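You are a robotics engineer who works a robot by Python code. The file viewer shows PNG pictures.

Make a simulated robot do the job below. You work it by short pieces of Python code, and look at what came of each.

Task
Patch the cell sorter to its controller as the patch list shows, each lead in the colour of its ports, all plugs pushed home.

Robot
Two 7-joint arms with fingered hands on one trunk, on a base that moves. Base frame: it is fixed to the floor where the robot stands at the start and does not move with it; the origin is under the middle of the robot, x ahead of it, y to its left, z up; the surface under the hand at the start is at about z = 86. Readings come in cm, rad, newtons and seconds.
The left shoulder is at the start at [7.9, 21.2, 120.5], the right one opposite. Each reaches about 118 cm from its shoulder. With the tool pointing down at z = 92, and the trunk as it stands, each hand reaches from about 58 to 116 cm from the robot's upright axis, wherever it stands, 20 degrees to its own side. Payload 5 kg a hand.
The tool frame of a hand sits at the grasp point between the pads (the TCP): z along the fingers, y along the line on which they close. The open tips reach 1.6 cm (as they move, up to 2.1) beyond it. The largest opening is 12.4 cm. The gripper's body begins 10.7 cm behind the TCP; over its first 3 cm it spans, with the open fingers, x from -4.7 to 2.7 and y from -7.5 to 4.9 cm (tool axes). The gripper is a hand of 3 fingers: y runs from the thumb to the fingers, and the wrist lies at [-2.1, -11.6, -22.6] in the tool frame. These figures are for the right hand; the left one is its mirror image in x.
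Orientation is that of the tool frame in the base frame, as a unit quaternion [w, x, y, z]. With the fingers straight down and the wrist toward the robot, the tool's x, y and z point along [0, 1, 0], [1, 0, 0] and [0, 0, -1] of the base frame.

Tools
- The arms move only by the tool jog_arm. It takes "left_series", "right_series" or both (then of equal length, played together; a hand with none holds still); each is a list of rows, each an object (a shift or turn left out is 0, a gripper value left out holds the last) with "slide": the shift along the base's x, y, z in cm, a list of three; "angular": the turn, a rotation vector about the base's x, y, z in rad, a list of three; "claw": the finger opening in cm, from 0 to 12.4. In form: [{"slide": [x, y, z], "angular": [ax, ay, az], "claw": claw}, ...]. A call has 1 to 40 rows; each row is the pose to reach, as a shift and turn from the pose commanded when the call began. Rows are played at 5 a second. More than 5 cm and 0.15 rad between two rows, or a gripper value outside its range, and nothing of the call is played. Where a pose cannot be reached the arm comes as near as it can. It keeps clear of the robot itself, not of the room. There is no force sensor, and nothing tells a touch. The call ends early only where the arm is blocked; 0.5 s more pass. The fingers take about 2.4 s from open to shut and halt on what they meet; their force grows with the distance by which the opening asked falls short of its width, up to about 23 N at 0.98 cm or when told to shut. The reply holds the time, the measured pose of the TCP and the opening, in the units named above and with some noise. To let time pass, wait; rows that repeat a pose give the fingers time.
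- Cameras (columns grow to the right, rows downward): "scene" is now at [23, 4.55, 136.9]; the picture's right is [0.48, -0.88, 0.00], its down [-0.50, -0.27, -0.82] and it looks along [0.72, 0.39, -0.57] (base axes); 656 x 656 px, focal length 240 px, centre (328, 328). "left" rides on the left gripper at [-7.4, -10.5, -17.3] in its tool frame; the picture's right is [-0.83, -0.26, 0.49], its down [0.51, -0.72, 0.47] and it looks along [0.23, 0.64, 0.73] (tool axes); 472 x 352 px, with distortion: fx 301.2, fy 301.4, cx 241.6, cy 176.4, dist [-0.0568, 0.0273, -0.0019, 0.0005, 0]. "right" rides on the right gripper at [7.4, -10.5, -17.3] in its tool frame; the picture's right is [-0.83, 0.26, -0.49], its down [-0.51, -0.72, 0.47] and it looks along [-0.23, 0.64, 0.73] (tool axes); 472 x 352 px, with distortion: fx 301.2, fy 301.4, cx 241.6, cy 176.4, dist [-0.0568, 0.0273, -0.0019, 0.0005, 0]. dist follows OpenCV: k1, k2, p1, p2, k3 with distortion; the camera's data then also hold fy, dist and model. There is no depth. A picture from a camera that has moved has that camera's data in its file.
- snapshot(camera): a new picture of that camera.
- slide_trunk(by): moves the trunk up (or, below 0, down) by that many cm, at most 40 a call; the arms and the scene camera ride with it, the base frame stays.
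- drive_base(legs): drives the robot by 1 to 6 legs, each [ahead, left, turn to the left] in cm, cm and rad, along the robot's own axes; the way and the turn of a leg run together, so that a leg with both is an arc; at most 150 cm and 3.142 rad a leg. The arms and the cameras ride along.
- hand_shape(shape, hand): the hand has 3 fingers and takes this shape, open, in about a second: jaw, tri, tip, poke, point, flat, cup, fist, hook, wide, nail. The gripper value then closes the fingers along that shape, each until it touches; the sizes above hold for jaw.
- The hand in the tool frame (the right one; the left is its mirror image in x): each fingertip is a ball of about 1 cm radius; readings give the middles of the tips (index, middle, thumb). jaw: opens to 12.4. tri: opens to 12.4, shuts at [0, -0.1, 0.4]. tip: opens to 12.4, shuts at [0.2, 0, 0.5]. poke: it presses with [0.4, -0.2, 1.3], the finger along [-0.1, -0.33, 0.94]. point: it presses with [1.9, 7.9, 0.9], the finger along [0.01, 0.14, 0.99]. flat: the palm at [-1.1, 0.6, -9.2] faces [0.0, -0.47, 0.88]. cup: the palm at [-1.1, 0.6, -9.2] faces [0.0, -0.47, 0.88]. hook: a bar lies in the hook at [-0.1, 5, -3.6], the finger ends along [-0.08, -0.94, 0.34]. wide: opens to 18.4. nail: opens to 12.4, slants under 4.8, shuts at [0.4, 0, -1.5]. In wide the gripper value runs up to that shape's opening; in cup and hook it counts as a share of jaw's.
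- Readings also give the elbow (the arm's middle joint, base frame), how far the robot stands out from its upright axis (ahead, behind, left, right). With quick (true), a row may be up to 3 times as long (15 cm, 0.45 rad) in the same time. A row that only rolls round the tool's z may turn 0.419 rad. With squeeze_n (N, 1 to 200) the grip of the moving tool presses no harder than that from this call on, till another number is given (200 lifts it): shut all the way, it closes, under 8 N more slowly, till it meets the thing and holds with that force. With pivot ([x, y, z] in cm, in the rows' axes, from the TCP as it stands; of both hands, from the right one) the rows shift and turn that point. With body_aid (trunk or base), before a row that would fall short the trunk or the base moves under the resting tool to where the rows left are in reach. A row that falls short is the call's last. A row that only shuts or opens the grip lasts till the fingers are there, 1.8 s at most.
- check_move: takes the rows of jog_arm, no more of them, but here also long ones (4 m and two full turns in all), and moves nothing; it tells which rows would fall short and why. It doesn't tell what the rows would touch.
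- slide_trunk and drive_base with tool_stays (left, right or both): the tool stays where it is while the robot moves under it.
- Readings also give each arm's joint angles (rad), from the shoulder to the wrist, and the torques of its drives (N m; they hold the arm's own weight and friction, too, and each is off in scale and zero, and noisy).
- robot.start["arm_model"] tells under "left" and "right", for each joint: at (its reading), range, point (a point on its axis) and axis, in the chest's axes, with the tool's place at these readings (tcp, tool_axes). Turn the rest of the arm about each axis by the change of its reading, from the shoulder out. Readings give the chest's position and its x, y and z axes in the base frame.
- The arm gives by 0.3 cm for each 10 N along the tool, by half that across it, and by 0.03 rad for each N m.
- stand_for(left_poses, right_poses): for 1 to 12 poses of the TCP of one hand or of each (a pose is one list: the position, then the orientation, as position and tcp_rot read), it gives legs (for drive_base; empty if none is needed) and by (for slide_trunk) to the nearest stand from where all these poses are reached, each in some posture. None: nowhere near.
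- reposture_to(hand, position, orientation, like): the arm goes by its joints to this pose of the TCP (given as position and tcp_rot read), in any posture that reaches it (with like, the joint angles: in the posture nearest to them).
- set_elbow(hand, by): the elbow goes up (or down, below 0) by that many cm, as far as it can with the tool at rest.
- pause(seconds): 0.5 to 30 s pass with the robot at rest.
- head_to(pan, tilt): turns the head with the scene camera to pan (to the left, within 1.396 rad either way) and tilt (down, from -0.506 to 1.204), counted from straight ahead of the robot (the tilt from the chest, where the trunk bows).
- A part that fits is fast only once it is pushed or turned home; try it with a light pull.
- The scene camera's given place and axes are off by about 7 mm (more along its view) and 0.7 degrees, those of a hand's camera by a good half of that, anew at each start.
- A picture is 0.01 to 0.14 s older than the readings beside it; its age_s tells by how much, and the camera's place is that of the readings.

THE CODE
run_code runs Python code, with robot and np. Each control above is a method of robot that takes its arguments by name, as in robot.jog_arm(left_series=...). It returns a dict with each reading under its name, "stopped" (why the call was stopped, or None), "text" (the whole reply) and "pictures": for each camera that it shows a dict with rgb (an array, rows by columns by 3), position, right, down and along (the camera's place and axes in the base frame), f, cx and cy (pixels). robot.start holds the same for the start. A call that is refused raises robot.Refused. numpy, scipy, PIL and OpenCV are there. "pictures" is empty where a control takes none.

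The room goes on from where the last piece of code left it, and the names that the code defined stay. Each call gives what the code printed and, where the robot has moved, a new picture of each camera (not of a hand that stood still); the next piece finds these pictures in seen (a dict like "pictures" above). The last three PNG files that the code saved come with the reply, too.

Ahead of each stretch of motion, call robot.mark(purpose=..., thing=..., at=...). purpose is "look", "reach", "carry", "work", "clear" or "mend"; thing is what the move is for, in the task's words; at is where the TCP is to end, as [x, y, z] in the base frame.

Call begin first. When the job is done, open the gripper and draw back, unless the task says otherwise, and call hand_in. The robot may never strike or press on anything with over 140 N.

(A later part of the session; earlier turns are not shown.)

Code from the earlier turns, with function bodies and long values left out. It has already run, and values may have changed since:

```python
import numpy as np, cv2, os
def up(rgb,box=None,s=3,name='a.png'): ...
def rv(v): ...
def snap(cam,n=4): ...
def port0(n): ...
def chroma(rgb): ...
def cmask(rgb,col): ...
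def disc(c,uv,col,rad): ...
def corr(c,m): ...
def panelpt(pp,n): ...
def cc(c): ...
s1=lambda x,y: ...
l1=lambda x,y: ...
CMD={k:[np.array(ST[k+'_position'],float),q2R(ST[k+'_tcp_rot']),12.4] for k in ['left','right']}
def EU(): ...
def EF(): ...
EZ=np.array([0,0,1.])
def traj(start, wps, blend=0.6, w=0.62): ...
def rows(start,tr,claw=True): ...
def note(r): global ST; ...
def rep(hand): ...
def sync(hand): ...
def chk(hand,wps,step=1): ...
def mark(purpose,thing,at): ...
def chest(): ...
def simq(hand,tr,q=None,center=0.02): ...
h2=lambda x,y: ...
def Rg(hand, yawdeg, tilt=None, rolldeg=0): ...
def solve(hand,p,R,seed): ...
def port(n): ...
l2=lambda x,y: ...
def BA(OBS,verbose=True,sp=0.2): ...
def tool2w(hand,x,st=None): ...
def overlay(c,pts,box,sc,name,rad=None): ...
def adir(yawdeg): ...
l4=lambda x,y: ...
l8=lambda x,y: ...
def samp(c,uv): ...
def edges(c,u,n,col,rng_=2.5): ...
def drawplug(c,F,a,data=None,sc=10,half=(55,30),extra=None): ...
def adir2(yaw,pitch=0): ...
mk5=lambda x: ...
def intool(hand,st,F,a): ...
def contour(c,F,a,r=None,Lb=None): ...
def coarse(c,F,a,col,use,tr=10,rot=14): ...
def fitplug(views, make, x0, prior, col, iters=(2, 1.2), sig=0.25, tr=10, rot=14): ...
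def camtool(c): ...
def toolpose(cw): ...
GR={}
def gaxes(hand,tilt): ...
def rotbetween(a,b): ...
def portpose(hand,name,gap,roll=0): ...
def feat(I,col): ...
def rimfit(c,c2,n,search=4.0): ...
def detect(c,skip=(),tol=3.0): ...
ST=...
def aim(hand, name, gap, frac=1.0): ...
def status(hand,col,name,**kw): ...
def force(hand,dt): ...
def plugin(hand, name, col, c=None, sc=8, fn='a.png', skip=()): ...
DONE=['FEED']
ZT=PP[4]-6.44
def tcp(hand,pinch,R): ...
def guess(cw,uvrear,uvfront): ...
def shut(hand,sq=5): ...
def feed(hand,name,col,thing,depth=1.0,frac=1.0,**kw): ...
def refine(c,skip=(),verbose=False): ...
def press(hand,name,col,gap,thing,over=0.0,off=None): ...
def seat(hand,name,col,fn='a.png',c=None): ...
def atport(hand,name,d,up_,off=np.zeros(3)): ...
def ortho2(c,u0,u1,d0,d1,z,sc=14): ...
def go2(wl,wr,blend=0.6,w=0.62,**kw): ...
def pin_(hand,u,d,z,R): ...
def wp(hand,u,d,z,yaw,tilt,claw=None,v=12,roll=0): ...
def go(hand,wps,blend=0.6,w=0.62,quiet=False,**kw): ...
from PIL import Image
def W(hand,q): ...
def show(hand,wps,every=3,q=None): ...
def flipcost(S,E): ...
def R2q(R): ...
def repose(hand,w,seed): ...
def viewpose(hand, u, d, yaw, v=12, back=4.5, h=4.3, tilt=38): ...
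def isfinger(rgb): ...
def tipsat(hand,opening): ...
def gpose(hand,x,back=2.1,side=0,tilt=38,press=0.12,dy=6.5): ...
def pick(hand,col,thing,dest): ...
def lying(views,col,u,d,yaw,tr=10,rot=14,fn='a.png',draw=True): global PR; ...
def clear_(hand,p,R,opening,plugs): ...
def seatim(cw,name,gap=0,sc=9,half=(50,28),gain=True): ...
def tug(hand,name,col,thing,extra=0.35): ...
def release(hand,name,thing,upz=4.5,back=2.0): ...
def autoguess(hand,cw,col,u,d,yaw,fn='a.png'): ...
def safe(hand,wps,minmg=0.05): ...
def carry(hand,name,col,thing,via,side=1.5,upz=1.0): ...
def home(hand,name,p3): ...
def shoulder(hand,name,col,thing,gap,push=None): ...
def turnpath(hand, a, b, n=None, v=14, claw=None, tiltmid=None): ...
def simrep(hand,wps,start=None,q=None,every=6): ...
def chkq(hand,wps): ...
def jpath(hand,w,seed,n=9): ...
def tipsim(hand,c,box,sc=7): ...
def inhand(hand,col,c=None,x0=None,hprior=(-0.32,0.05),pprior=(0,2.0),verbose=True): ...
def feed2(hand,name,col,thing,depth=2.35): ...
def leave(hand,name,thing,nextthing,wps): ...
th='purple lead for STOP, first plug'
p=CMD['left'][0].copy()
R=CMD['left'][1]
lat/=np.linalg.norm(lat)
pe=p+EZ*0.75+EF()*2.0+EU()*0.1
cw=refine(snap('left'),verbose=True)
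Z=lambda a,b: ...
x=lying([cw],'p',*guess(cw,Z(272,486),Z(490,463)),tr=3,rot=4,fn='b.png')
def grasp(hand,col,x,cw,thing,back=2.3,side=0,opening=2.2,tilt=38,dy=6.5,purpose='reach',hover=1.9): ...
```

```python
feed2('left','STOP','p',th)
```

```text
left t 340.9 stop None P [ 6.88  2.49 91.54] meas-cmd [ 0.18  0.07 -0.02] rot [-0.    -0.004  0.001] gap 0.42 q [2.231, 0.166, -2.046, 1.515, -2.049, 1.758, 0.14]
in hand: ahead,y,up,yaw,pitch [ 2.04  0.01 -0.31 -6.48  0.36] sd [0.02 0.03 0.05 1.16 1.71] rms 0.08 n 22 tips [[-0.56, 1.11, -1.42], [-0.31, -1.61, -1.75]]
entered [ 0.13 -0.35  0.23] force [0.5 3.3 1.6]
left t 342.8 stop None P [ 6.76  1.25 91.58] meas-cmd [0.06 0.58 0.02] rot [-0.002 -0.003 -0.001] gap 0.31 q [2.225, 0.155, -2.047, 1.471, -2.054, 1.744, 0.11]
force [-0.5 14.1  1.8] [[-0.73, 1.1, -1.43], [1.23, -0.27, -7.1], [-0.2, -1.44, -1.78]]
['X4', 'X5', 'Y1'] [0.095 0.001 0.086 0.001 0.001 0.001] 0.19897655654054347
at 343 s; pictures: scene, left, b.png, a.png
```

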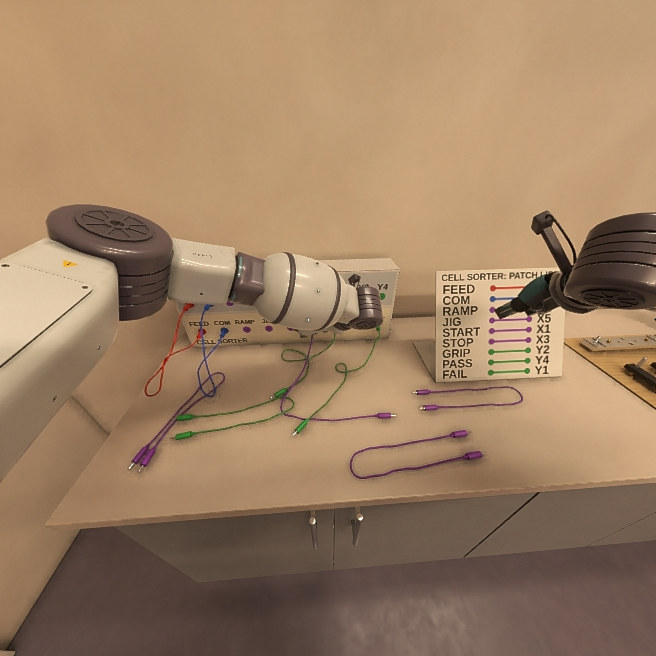

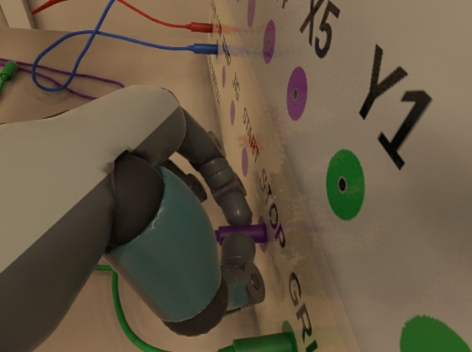

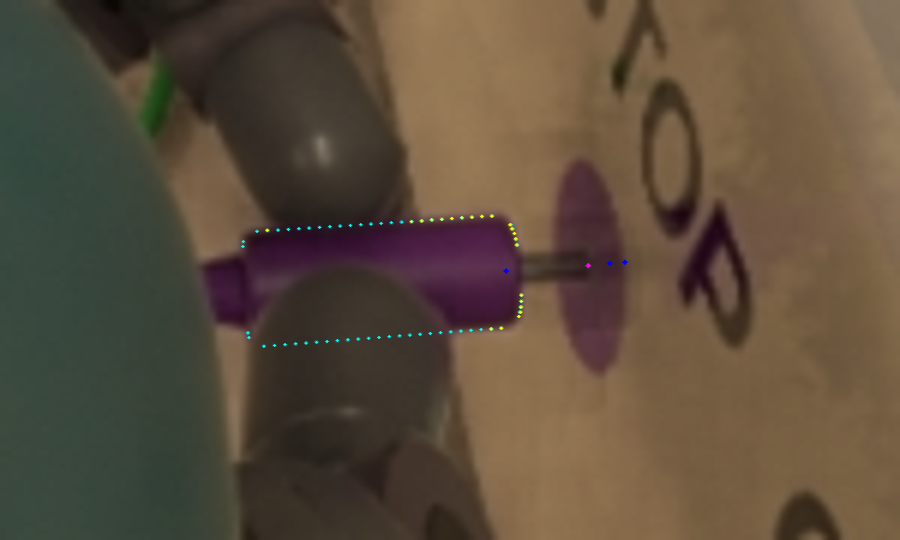

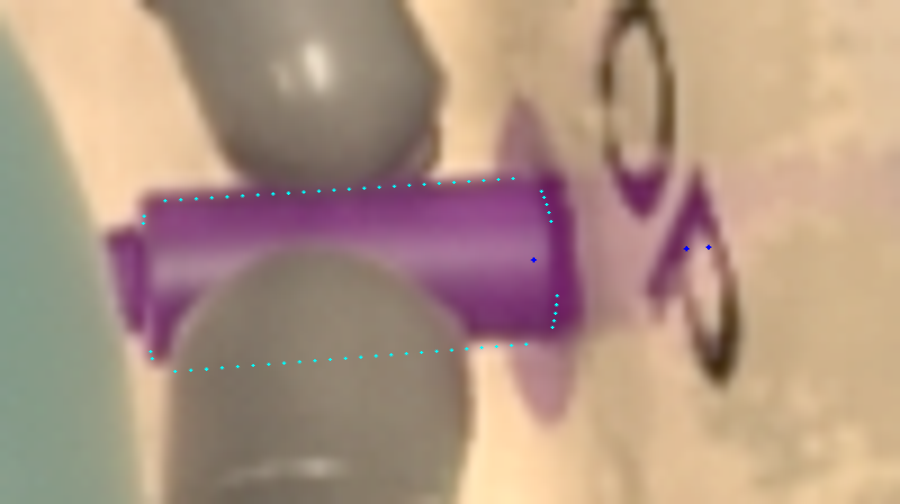

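```python
Image.fromarray(tug('left','STOP','p',th,0.4)).save('a.png')
Wl=release('left','STOP','purple lead')+[wp('left',0,14,108,0,38,2.4,15),wp('left',-26,14,116,-5,38,2.4,18)]
o=show('left',Wl,6);safe('left',Wl)
V=viewpose('right',-22.5,31.8,100,v=9)
Wr=[wp('right',30,25,107,35,35,2.4,18),wp('right',0,29,102,65,38,2.4,18),wp('right',-14,31,96,88,38,2.4,14),V]
o=show('right',Wr,4);safe('right',Wr)
```

```text
left t 343.8 stop None P [ 6.71  1.49 91.52] meas-cmd [ 0.01 -0.16 -0.04] rot [-0.002 -0.003 -0.001] gap 0.26 q [2.227, 0.161, -2.046, 1.487, -2.054, 1.749, 0.12]
pull force [-0.7 -3.   0.3]
['X4', 'X5', 'Y1'] [-0.043 -0.047  0.038  0.    -0.     0.   ] 0.09699951728764233
0 [ 7.  2. 92.] [ 2.24  0.15 -2.07  1.49 -2.03  1.73  0.13] e 0.0 mg 0.28 elb [-17.  32. 127.] wr [ 20.  16. 108.]
6 [ 6.  3. 95.] [ 2.33  0.16 -2.09  1.56 -1.96  1.74  0.15] e 0.0 mg 0.27 elb [-18.  33. 130.] wr [ 20.  18. 112.]
12 [ -1.  13. 106.] [ 2.55  0.41 -2.06  1.98 -1.9   1.79  0.14] e 0.0 mg 0.21 elb [-29.  38. 140.] wr [ 10.  28. 123.]
18 [-21.  13. 113.] [ 2.53  0.93 -1.89  2.14 -2.15  1.82 -0.31] e 0.0 mg 0.19 elb [-50.  50. 133.] wr [-10.  30. 129.]
21 [-26.  13. 115.] [ 2.45  1.05 -1.76  2.14 -2.22  1.82 -0.47] e 0.0 mg 0.19 elb [-53.  54. 130.] wr [-16.  30. 131.]
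22 rows; every row is in reach
left fingertips at the last pose, as now bent (base frame): [[70.3, 76.6, 116.0], [65.8, 74.3, 119.4], [70.7, 74.0, 116.1]]
sim: err 0.0 margin 0.19 |q2| range 0.14 1.05 elbow z min 127 q end [ 2.45  1.05 -1.76  2.14 -2.22  1.82 -0.47]
0 [ 49.  22. 109.] [ 2.4   1.42 -1.75  2.34 -2.3   1.56 -0.8 ] e 0.0 mg 0.17 elb [ 76.  70. 123.] wr [ 43.  40. 127.]
4 [ 38.  24. 107.] [ 2.13  1.27 -1.52  2.44 -2.35  1.62 -0.74] e 0.0 mg 0.07 elb [ 74.  63. 122.] wr [ 34.  42. 124.]
8 [ 24.  25. 105.] [ 2.11  1.03 -1.57  2.5  -2.4   1.64 -0.65] e 0.0 mg 0.01 elb [ 68.  53. 121.] wr [ 25.  44. 122.]
12 [ 10.  27. 102.] [ 2.14  0.77 -1.67  2.48 -2.47  1.58 -0.57] e 0.0 mg 0.03 elb [ 60.  43. 122.] wr [ 16.  45. 119.]
16 [-3. 29. 99.] [ 2.13  0.54 -1.74  2.39 -2.55  1.46 -0.59] e 0.0 mg 0.13 elb [ 51.  37. 122.] wr [  7.  45. 116.]
20 [-13.  31.  95.] [ 2.02  0.4  -1.73  2.25 -2.63  1.26 -0.77] e 0.0 mg 0.23 elb [ 45.  35. 117.] wr [  2.  44. 112.]
24 [-18.  31.  90.] [ 1.87  0.34 -1.7   2.13 -2.7   1.15 -0.93] e 0.0 mg 0.16 elb [ 42.  35. 110.] wr [ -2.  42. 106.]
26 [-19.  31.  89.] [ 1.82  0.33 -1.68  2.11 -2.72  1.15 -0.98] e 0.0 mg 0.15 elb [ 41.  35. 108.] wr [ -3.  42. 106.]
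27 rows; right hand would fall short: row 15, 16, 17, 18, 19, 20, 21, 22, 23, 24, 25, 26, 27 (row 15: the arm would meet the other arm; short by 3.6 cm and 0.052 rad; another posture of the arm reaches the last pose; with body_aid the robot looks for a place from which the rows are in reach)
right fingertips at the last pose, as now bent (base frame): [[58.3, 63.9, 90.5], [57.2, 59.3, 92.8], [54.2, 62.1, 90.5]]
sim: err 0.0 margin 0.01 |q2| range 0.33 1.42 elbow z min 108 q end [ 1.82  0.33 -1.68  2.11 -2.72  1.15 -0.98]
at 344 s; pictures: scene, left, a.png
```

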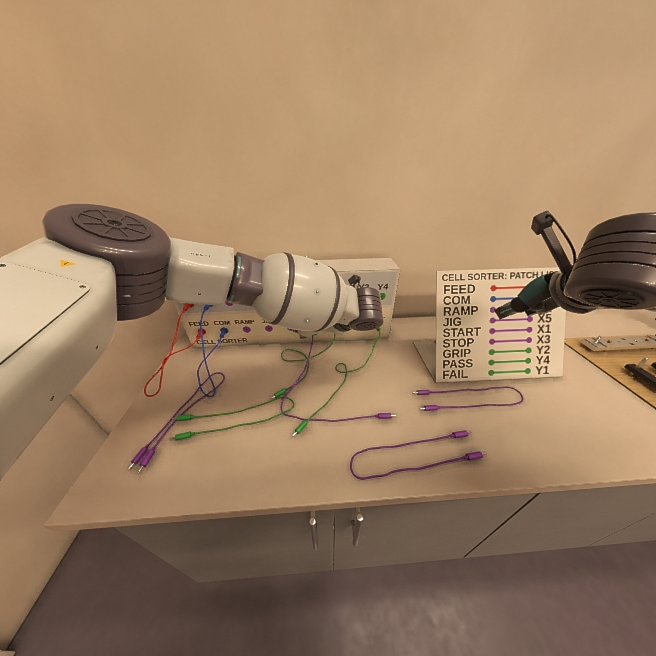

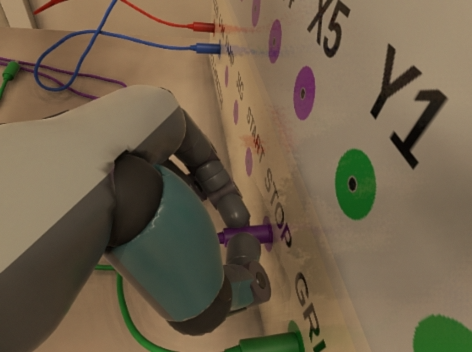

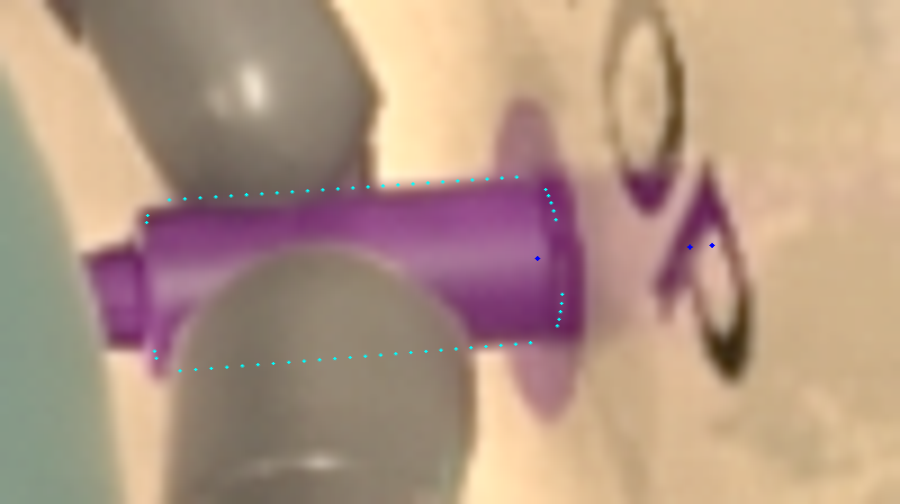

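```python
DONE.append('STOP')
Wl=release('left','STOP','purple lead')+[wp('left',0,14,108,0,38,2.4,15),wp('left',-28,14,116,-5,38,2.4,18)]
go('left',Wl,blend=0.4)
th='green lead for PASS, first plug'
Wr=[wp('right',28,21,106,35,35,2.4,18),wp('right',0,26,102,68,38,2.4,18),wp('right',-14,31,96,88,38,2.4,14),V]
if safe('right',Wr):
    mark('reach',th,V[0]);go('right',Wr)
    cw=refine(snap('right'),verbose=True);x=autoguess('right',cw,'g',-22.5,31.8,100,fn='b.png')
```

```text
left t 349.7 stop None P [-27.97  13.3  114.44] meas-cmd [ 0.01 -0.01 -0.09] rot [-0.001  0.001  0.007] gap 2.41 q [2.681, 1.054, -2.025, 2.135, -2.155, 1.705, -0.433]
28 rows; every row is in reach
right fingertips at the last pose, as now bent (base frame): [[58.3, 63.9, 90.5], [57.2, 59.3, 92.8], [54.2, 62.1, 90.5]]
sim: err 0.0 margin 0.1 |q2| range 0.33 1.41 elbow z min 108 q end [ 1.83  0.33 -1.67  2.12 -2.71  1.16 -0.98]
right t 355.6 stop None P [-18.79  30.99  89.05] meas-cmd [-0.03 -0.03  0.  ] rot [-0.005 -0.    -0.003] gap 2.31 q [2.128, 0.25, -1.969, 2.112, -2.714, 1.018, -0.641]
['RAMP', 'JIG'] [-0.052 -0.041  0.048  0.    -0.001 -0.001] 0.1711638630856669
front face u,d,yaw [-23.75  32.55 101.47] sd [0.01 0.01 0.27] rms 0.15 n [54] edge excess px [0.16 0.11]
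at 356 s; pictures: scene, right, left, b.png
```

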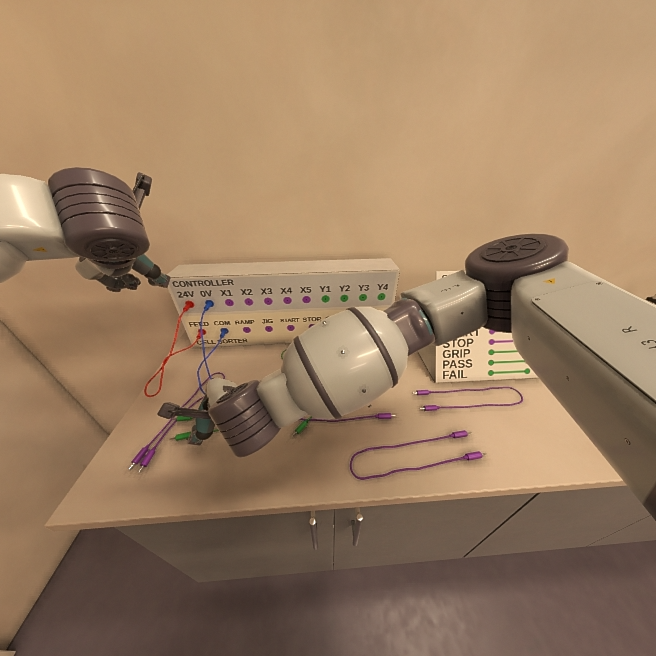

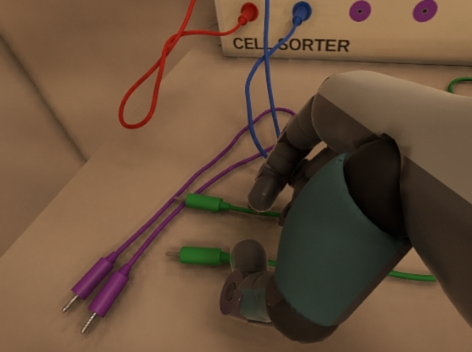

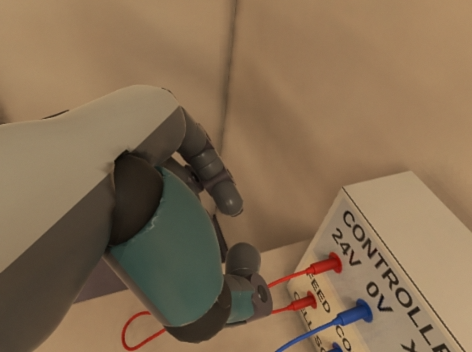

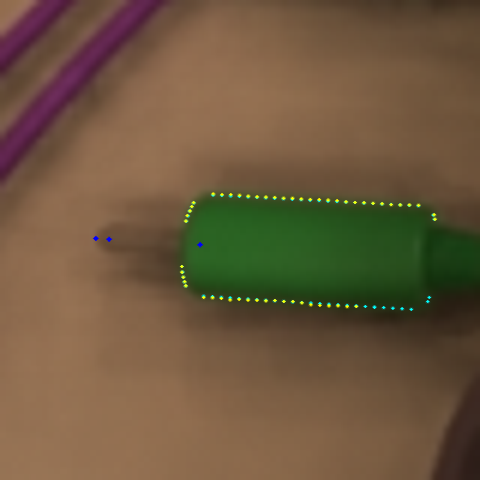

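```python
if grasp('right','g',x,cw,th) and pick('right','g',th,'PASS'):
    g=carry('right','PASS','g',th,[wp('right',-17,29,97,80,38,0,13),wp('right',-2,20,104,42,38,0,14),wp('right',14,13,100,12,38,0,13)],side=-1.0,upz=1.8)
```

```text
right t 357.5 stop None P [-22.38  32.06  85.67] meas-cmd [-0.14  0.01  0.19] rot [-0.    -0.002 -0.004] gap 2.32 q [2.07, 0.169, -1.986, 2.042, -2.765, 1.014, -0.627]
off [0.04 0.07 0.  ] dz 0.19 [[0.48, 2.1, -1.49], [-1.22, -0.59, -5.71], [0.3, -2.23, -1.62]]
shut: t 358.9 gap 0.74 [[0.6, 1.01, -1.59], [-1.19, -0.53, -6.13], [0.38, -1.68, -1.71]]
right t 360.1 stop None P [-22.23  32.06  87.78] meas-cmd [0.01 0.01 0.1 ] rot [-0.    -0.002 -0.004] gap 0.51 q [2.098, 0.176, -1.965, 2.061, -2.724, 1.021, -0.639]
in hand: ahead,y,up,yaw,pitch [ 2.09  0.07 -0.33 -6.62 -1.51] sd [0.02 0.04 0.05 1.3  1.88] rms 0.37 n 25 tips [[0.56, 1.05, -1.37], [0.31, -1.63, -1.73]]
29 rows; every row is in reach
right fingertips at the last pose, as now bent (base frame): [[93.4, 32.1, 93.0], [88.5, 32.7, 95.8], [92.5, 34.8, 93.0]]
sim: err 0.0 margin 0.14 |q2| range 0.21 0.41 elbow z min 115 q end [ 2.28  0.37 -2.11  1.71 -2.12  1.71  0.15]
right t 366.3 stop None P [21.27  4.01 91.44] meas-cmd [-0.01 -0.06 -0.07] rot [0.    0.003 0.   ] gap 0.3 q [2.243, 0.396, -2.056, 1.705, -2.159, 1.744, 0.12]
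in hand: ahead,y,up,yaw,pitch [ 2.12  0.11 -0.32 -6.5   1.43] sd [0.02 0.04 0.05 1.53 2.15] rms 0.3 n 19 tips [[0.6, 1.02, -1.41], [0.41, -1.62, -1.56]]
['Y2', 'Y3', 'Y4', 'PASS'] [ 0.021  0.061  0.003 -0.001  0.002 -0.   ] 0.15997950547713913
tip-port u,d,z [-0.04  1.    0.18] axis yaw,pitch [-0.1  2.7] tool(cam)-cmd [-0.09 -0.07  0.  ]
at 366 s; pictures: scene, right, a.png
```

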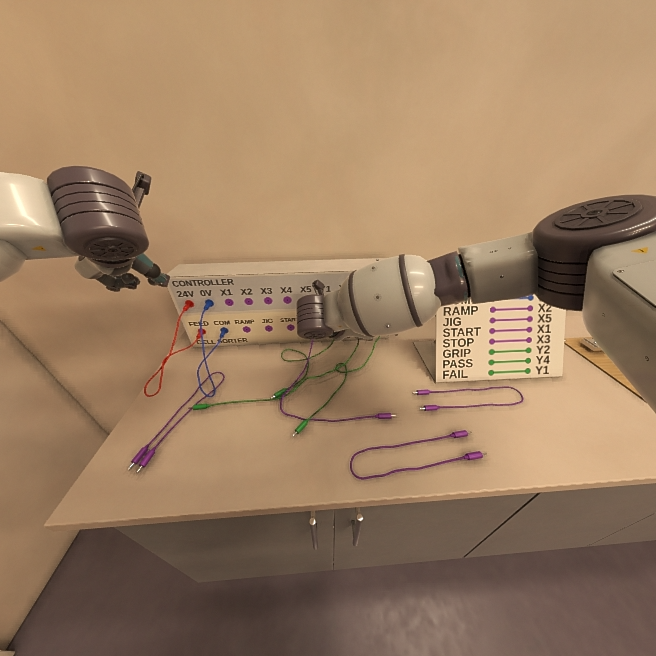

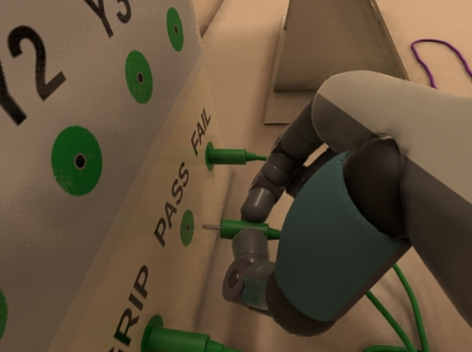

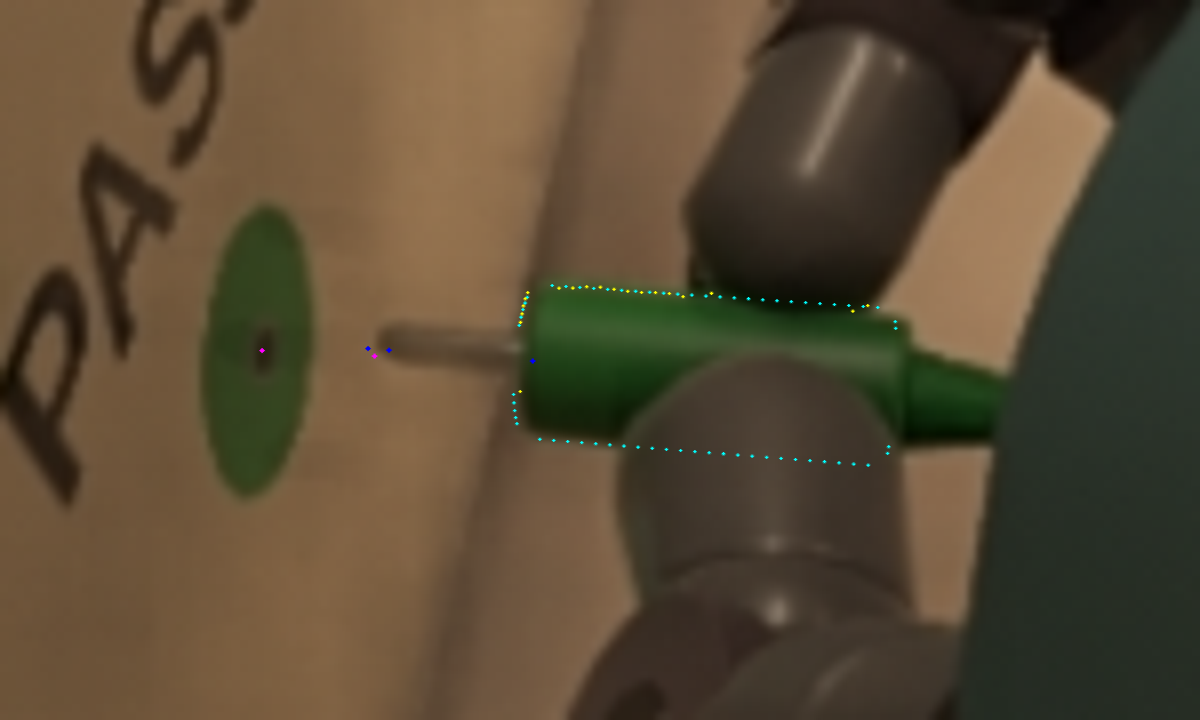

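```python
inhand.__defaults__=(None,None,(-0.32,0.05),(0.2,1.0),True)
g=status('right','g','PASS')
if abs(g['err'][0])<0.3 and abs(g['err'][2])<0.3: feed2('right','PASS','g',th,depth=2.42)
```

```text
in hand: ahead,y,up,yaw,pitch [ 2.13  0.11 -0.32 -6.    0.57] sd [0.02 0.04 0.05 0.88 1.03] rms 0.3 n 19 tips [[0.6, 1.02, -1.41], [0.41, -1.62, -1.56]]
['Y2', 'Y3', 'Y4', 'PASS'] [ 0.021  0.06   0.003 -0.002  0.002 -0.   ] 0.16202053010189843
tip-port u,d,z [-0.01  0.99  0.12] axis yaw,pitch [-0.6  1.8] tool(cam)-cmd [-0.09 -0.07  0.  ]
right t 367.8 stop None P [21.32  2.54 91.54] meas-cmd [-0.01  0.03  0.05] rot [ 0.002  0.002 -0.001] gap 0.3 q [2.241, 0.387, -2.051, 1.656, -2.145, 1.719, 0.065]
in hand: ahead,y,up,yaw,pitch [ 2.02  0.08 -0.32 -5.39  0.18] sd [0.02 0.04 0.05 0.88 0.98] rms 0.29 n 18 tips [[0.6, 1.02, -1.41], [0.41, -1.62, -1.56]]
entered [-0.   -0.35 -0.  ] force [ 1.3  3.4 -1.3]
right t 370.1 stop None P [21.28  1.35 91.67] meas-cmd [-0.05  0.65  0.18] rot [-0.    -0.001 -0.002] gap 0.21 q [2.236, 0.375, -2.049, 1.614, -2.147, 1.703, 0.038]
force [ 3.4 18.6 -0.5] [[0.68, 1.01, -1.28], [-1.27, -0.32, -7.17], [0.11, -1.53, -1.7]]
['Y2', 'Y3', 'Y4'] [ 0.088  0.042 -0.055 -0.     0.001  0.001] 0.1251191395141973
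at 370 s; pictures: scene, right, b.png, a.png
```

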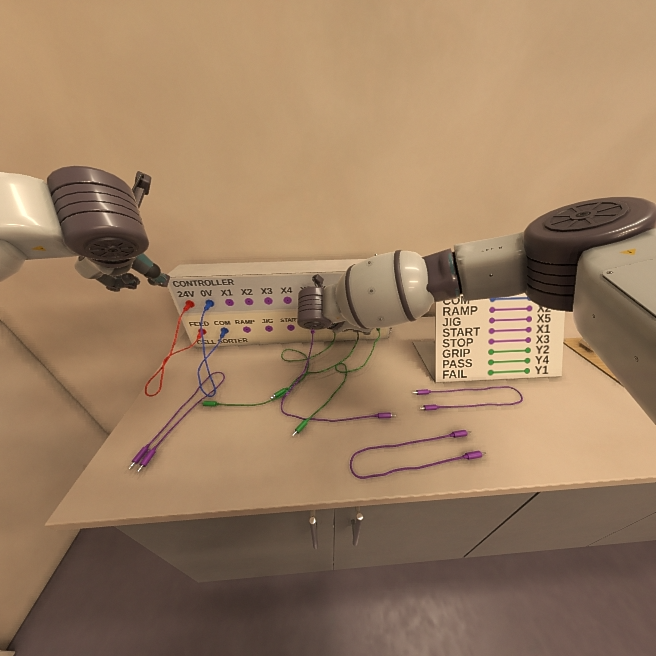

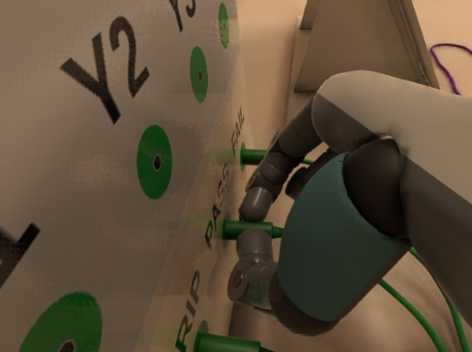

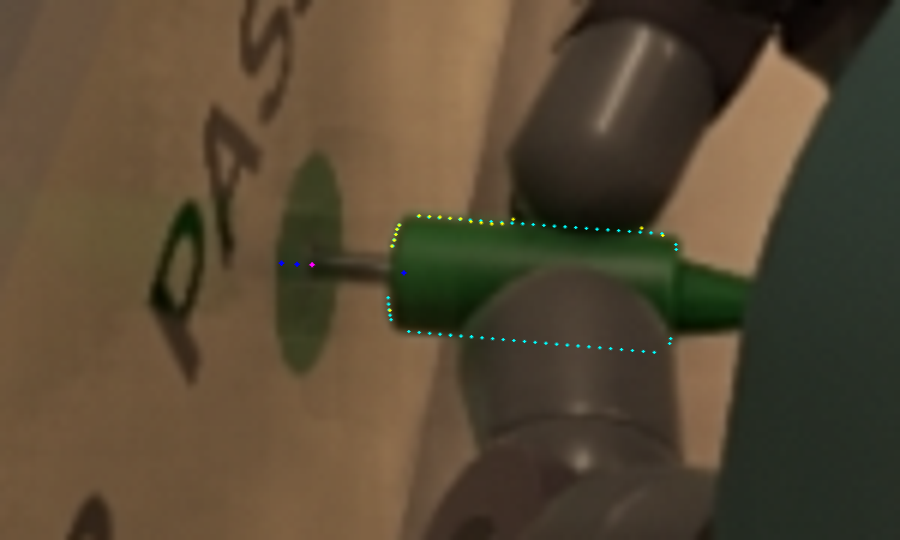

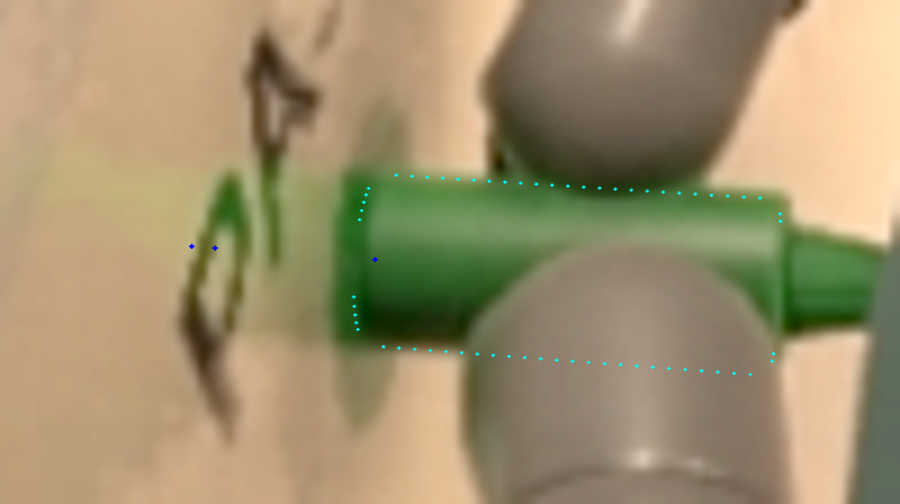

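```python
cw=refine(snap('right',6),skip=('PASS',),verbose=True)
Image.fromarray(np.vstack([seatim(cw,n,half=(50,18)) for n in ('FAIL','PASS','GRIP')])).save('a.png')
```

```text
['Y2', 'Y3', 'Y4'] [ 0.088  0.042 -0.055 -0.     0.001  0.001] 0.13861684747260483
at 370 s; pictures: a.png
```

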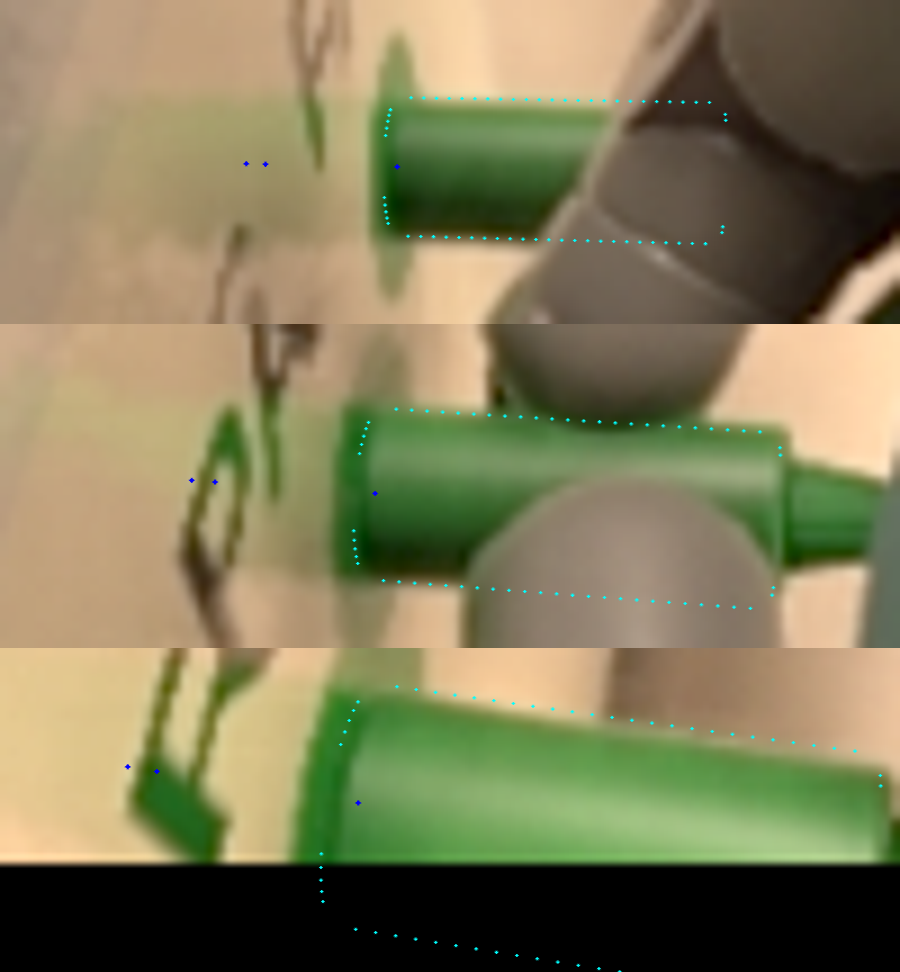

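```python
Image.fromarray(tug('right','PASS','g',th,0.4)).save('a.png')
cs=refine(snap('scene',5));Image.fromarray(ortho2(cs,-45,45,-2,50,ZT+0.3,14)).save('o.png');up(cs['rgb'],(180,325,400,455),5,'s.png')
```

```text
right t 371.3 stop None P [21.3   1.71 91.55] meas-cmd [-0.03 -0.04  0.06] rot [-0.001  0.001  0.   ] gap 0.22 q [2.238, 0.382, -2.047, 1.63, -2.149, 1.71, 0.045]
pull force [ 0.6 -4.3 -0.3]
['Y2', 'Y3', 'Y4'] [ 0.008  0.108 -0.154  0.     0.001  0.001] 0.11102521582438385
at 371 s; pictures: scene, a.png, o.png, s.png
```

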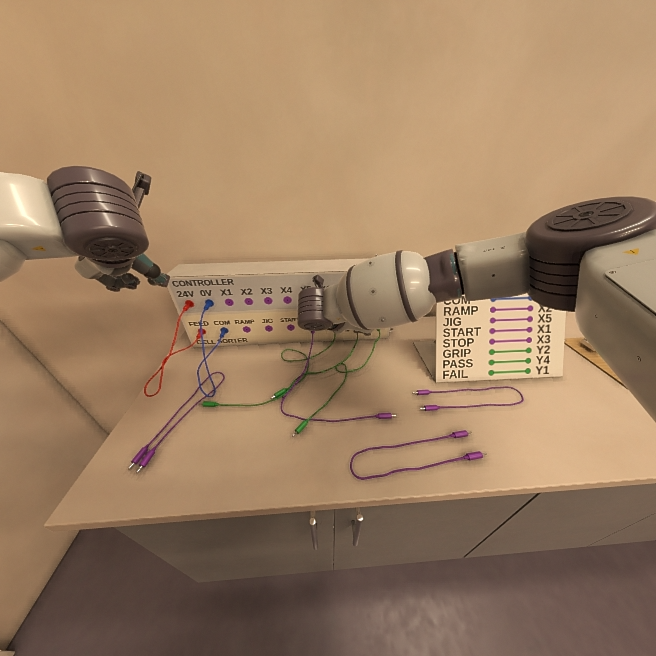

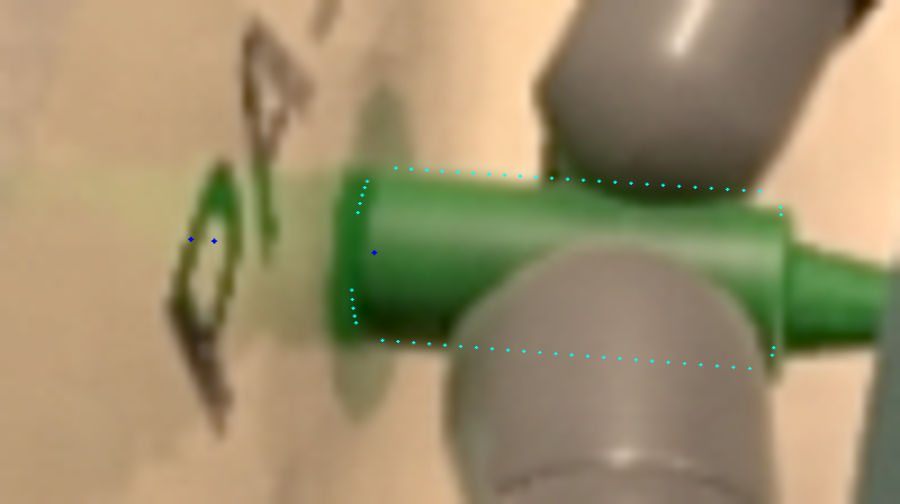

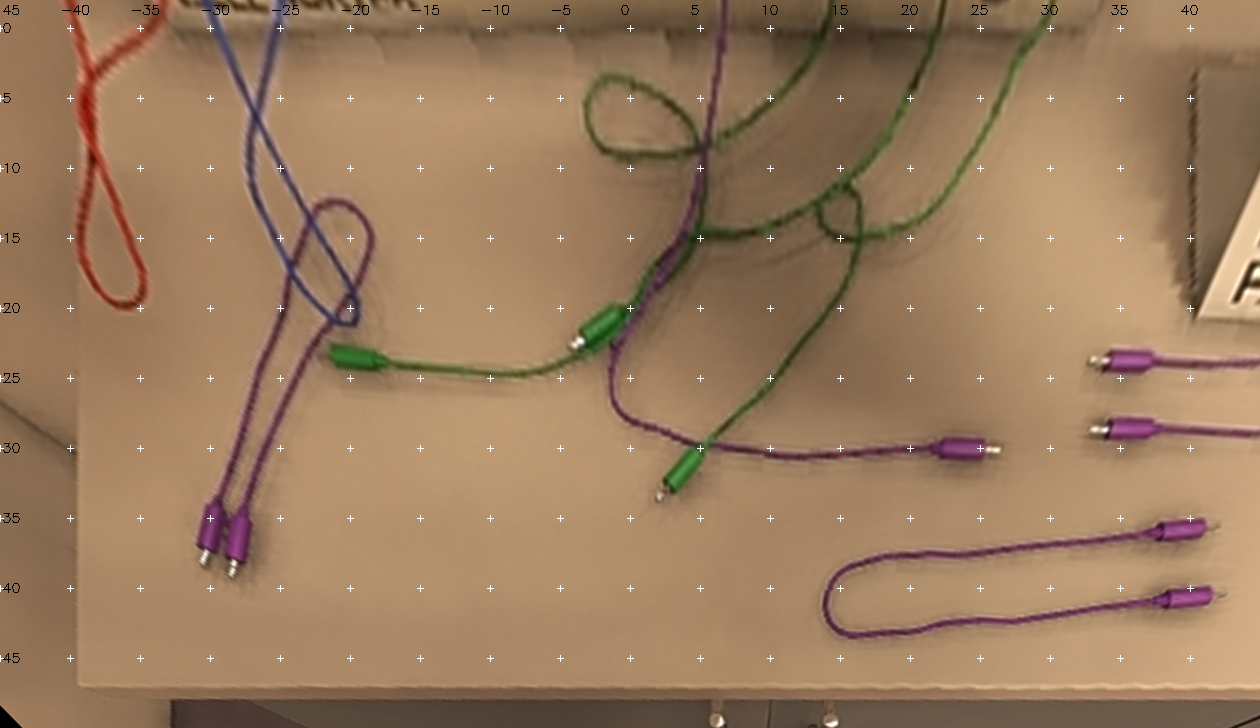

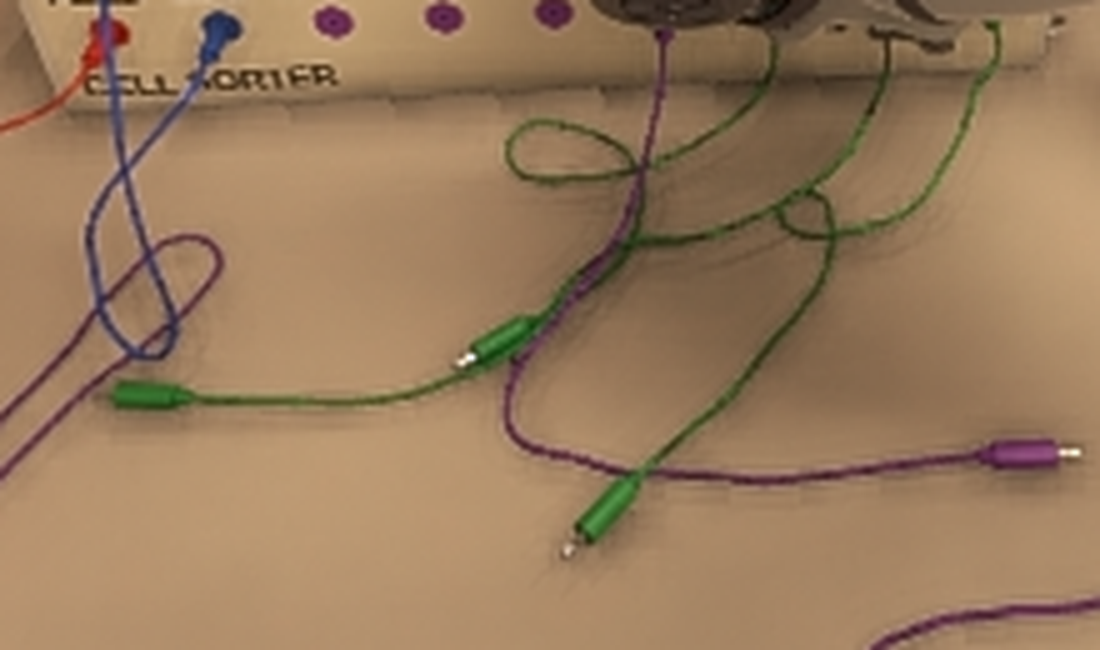

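```python
DONE.append('PASS');th='green lead for PASS, second plug'
V=viewpose('right',-19.8,24.2,87,v=9,back=4.8)
Wr=[wp('right',14,15,103,20,38,2.4,16),wp('right',-5,24,99,60,38,2.4,16),V]
if leave('right','PASS','green lead',th,Wr):
    cw=refine(snap('right'),verbose=True);x=autoguess('right',cw,'g',-19.8,23.5,87,fn='b.png');up(cw['rgb'],(110,130,330,310),5,'l.png')
```

```text
28 rows; every row is in reach
right fingertips at the last pose, as now bent (base frame): [[64.5, 62.4, 90.5], [63.8, 57.3, 93.9], [61.9, 61.8, 90.6]]
sim: err 0.0 margin 0.16 |q2| range 0.32 0.49 elbow z min 115 q end [ 1.98  0.32 -1.81  2.05 -2.7   1.19 -0.71]
right t 379.0 stop None P [-15.71  24.27  89.14] meas-cmd [-0.03 -0.03  0.09] rot [-0.    -0.     0.002] gap 2.27 q [2.265, 0.208, -2.087, 2.051, -2.67, 1.051, -0.403]
['RAMP', 'JIG', 'START'] [ 0.071 -0.021  0.053  0.     0.     0.001] 0.1738271800295479
front face u,d,yaw [-20.8   23.79  83.02] sd [0.01 0.01 0.29] rms 0.19 n [40] edge excess px [-0.12 -0.04]
at 379 s; pictures: scene, right, b.png, l.png
```

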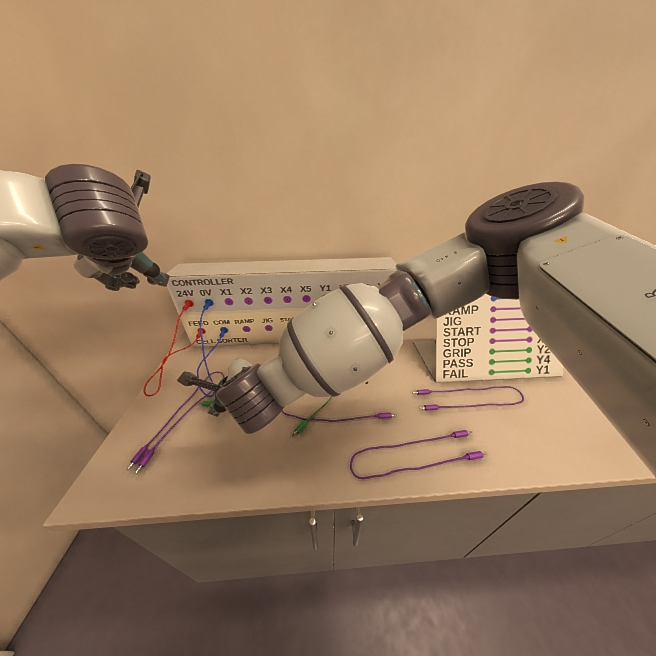

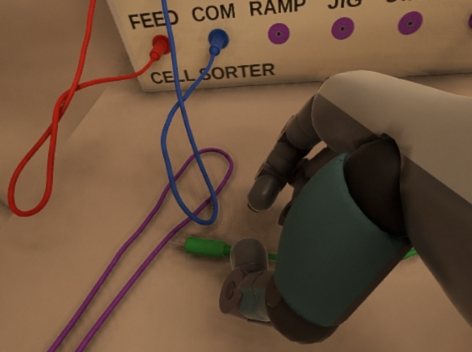

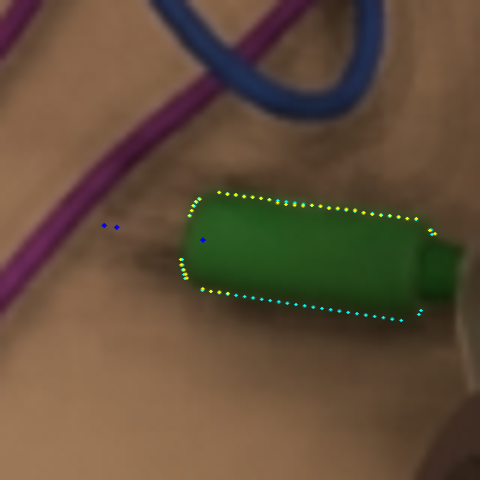

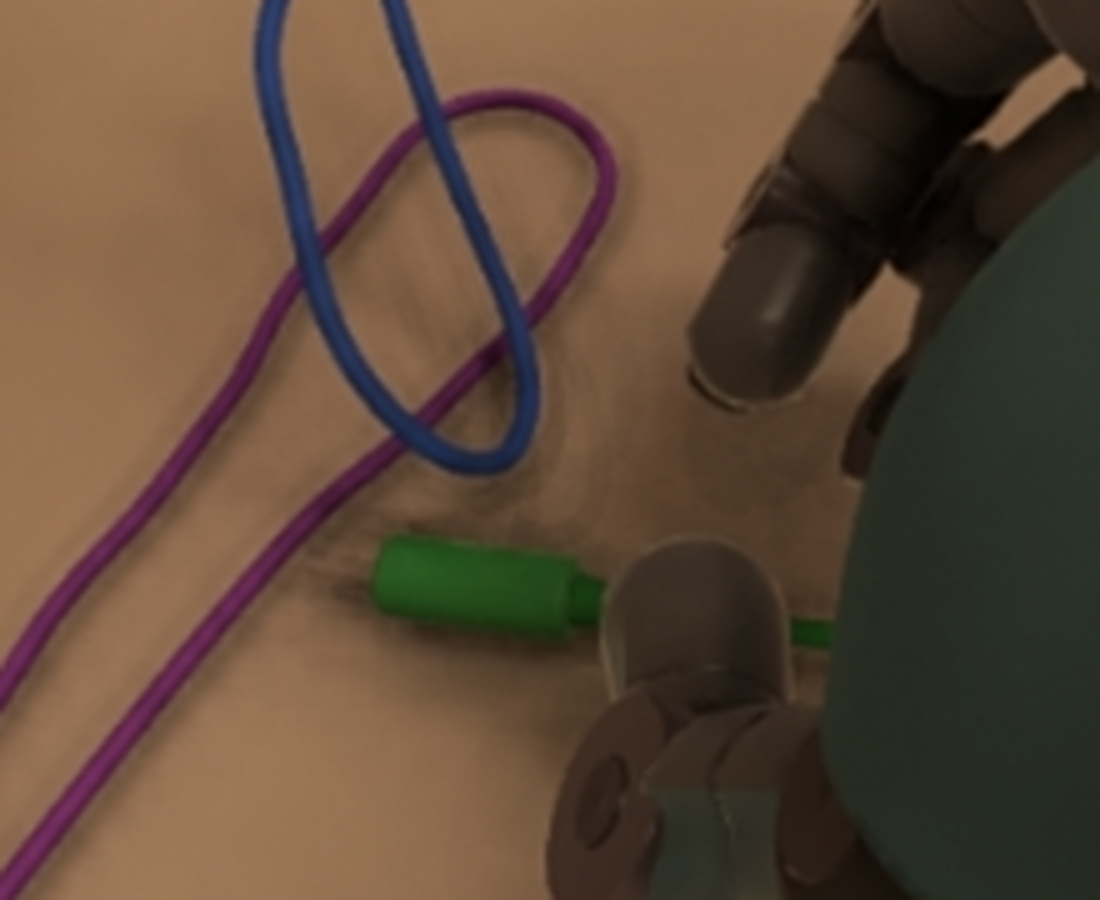

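```python
def grasp(hand,col,x,cw,thing,back=2.3,side=0,opening=2.2,tilt=38,dy=6.5,purpose='reach',hover=1.9,start=None):
    pw,Rw=toolpose(cw);off=0.7*(CMD[hand][0]-pw);off[2]=max(off[2],-0.03)
    pg,R=gpose(hand,x,back,side,tilt,dy=dy);mark(purpose,thing,pg+off)
    if start is None: wps=[(pg+off+EZ*hover,R,opening,7 if hover>1 else 3),(pg+off,None,opening,3)]
    else:
        p0=gpose(hand,x,start,side,tilt,dy=dy)[0]+off
        wps=[(p0+EZ*hover,R,opening,7),(p0+EZ*0.45,None,opening,4),(pg+off+EZ*0.4,None,opening,4),(pg+off,None,opening,2)]
    go(hand,wps,blend=0.3,squeeze_n=5);GR[hand]=dict(tilt=tilt,tq=np.array(ST[hand+'_joint torques']))
    dz=ST[hand+'_position'][2]-CMD[hand][0][2];print('off',off.round(2),'dz',round(dz,2),ST[hand+'_fingertips'])
    return dz<0.42
ok=grasp('right','g',x,cw,th,start=5.3,opening=2.1)
up(snap('right',2)['rgb'],(130,130,330,310),5,'l.png')
```

```text
right t 381.4 stop None P [-19.13  23.89  85.65] meas-cmd [-0.01  0.06  0.15] rot [-0.002  0.004 -0.001] gap 2.33 q [2.169, 0.126, -2.056, 1.962, -2.677, 1.141, -0.386]
off [ 0.06 -0.04  0.02] dz 0.15 [[0.49, 2.15, -1.43], [-1.19, -0.44, -5.78], [0.41, -2.09, -1.72]]
at 382 s; pictures: scene, right, l.png
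```

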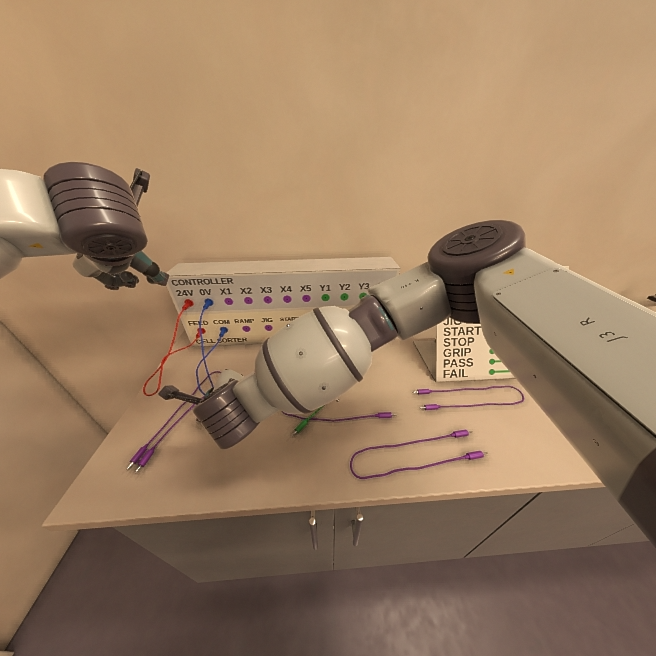

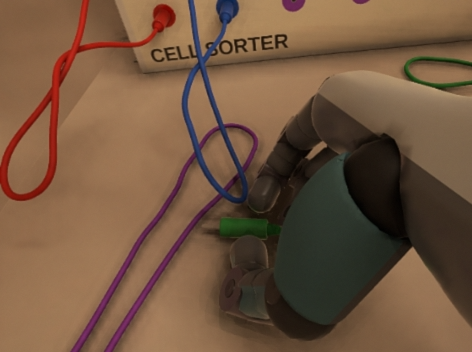

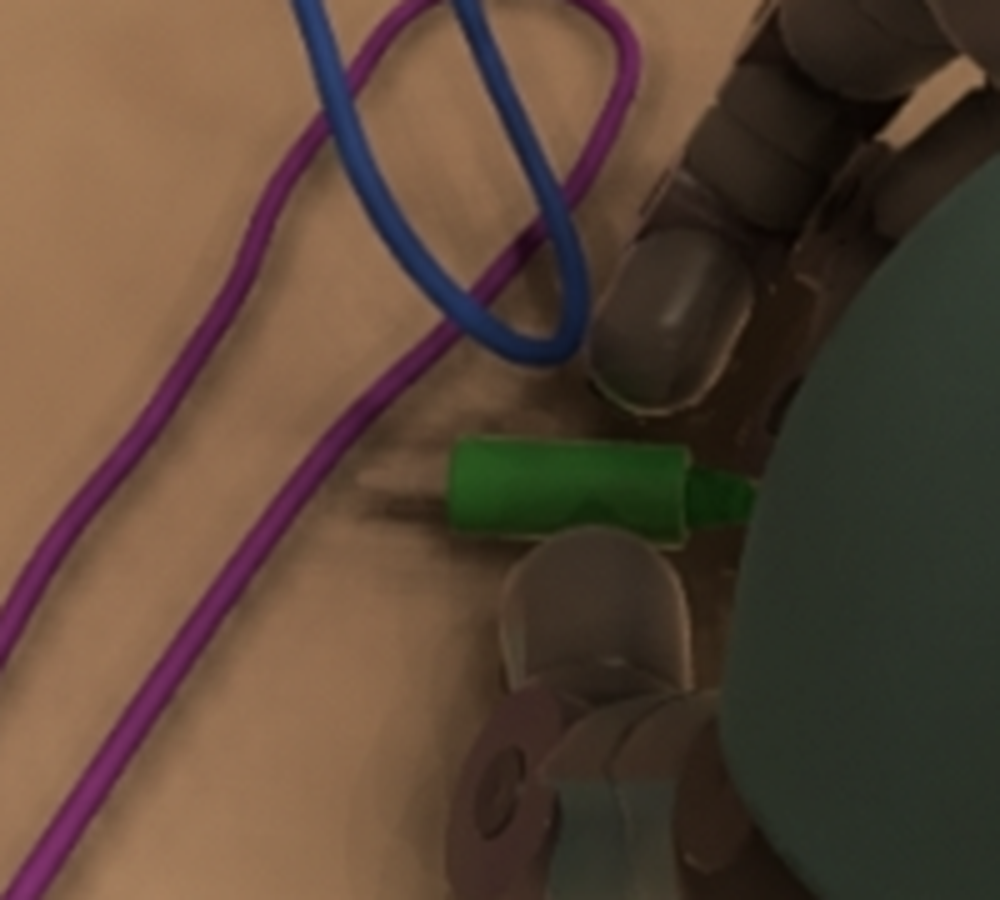

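```python
if ok and pick('right','g',th,'Y4'):
    g=carry('right','Y4','g',th,[wp('right',-13,23,96,66,38,0,13),wp('right',1,17,107,36,38,0,14),wp('right',18,13,106,10,38,0,12)],side=-1.5,upz=0.8)
    cs=refine(snap('scene',4));up(cs['rgb'],(220,300,440,450),5,'s.png')
```

```text
shut: t 383.2 gap 0.64 [[0.58, 1.06, -1.39], [-1.16, -0.41, -6.38], [0.39, -1.61, -1.72]]
right t 384.4 stop None P [-19.12  23.9   87.75] meas-cmd [0.   0.07 0.05] rot [-0.001  0.001 -0.   ] gap 0.57 q [2.197, 0.134, -2.033, 1.981, -2.641, 1.148, -0.401]
in hand: ahead,y,up,yaw,pitch [ 2.18  0.21 -0.33 -9.18  0.2 ] sd [0.02 0.05 0.05 1.27 0.97] rms 0.31 n 16 tips [[0.58, 1.06, -1.39], [0.31, -1.67, -1.55]]
29 rows; every row is in reach
right fingertips at the last pose, as now bent (base frame): [[95.4, 25.0, 103.0], [90.6, 25.9, 106.0], [94.7, 27.6, 103.0]]
sim: err 0.0 margin 0.2 |q2| range 0.16 0.54 elbow z min 121 q end [ 2.42  0.53 -2.05  1.78 -2.06  1.77  0.  ]
right t 390.5 stop None P [ 28.72   4.23 101.57] meas-cmd [ 0.05 -0.03  0.01] rot [-0.004 -0.002  0.004] gap 0.42 q [2.403, 0.541, -2.04, 1.777, -2.07, 1.773, -0.009]
in hand: ahead,y,up,yaw,pitch [ 2.19  0.13 -0.32 -3.93  0.4 ] sd [0.02 0.04 0.05 0.83 0.98] rms 0.11 n 21 tips [[0.58, 1.06, -1.39], [0.31, -1.67, -1.55]]
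['Y3', 'Y4'] [ 0.01   0.089 -0.004 -0.001  0.     0.   ] 0.05782157977259317
tip-port u,d,z [0.22 1.14 0.02] axis yaw,pitch [-5.1  0.1] tool(cam)-cmd [-0.02 -0.05 -0.  ]
at 391 s; pictures: scene, right, a.png, s.png
```

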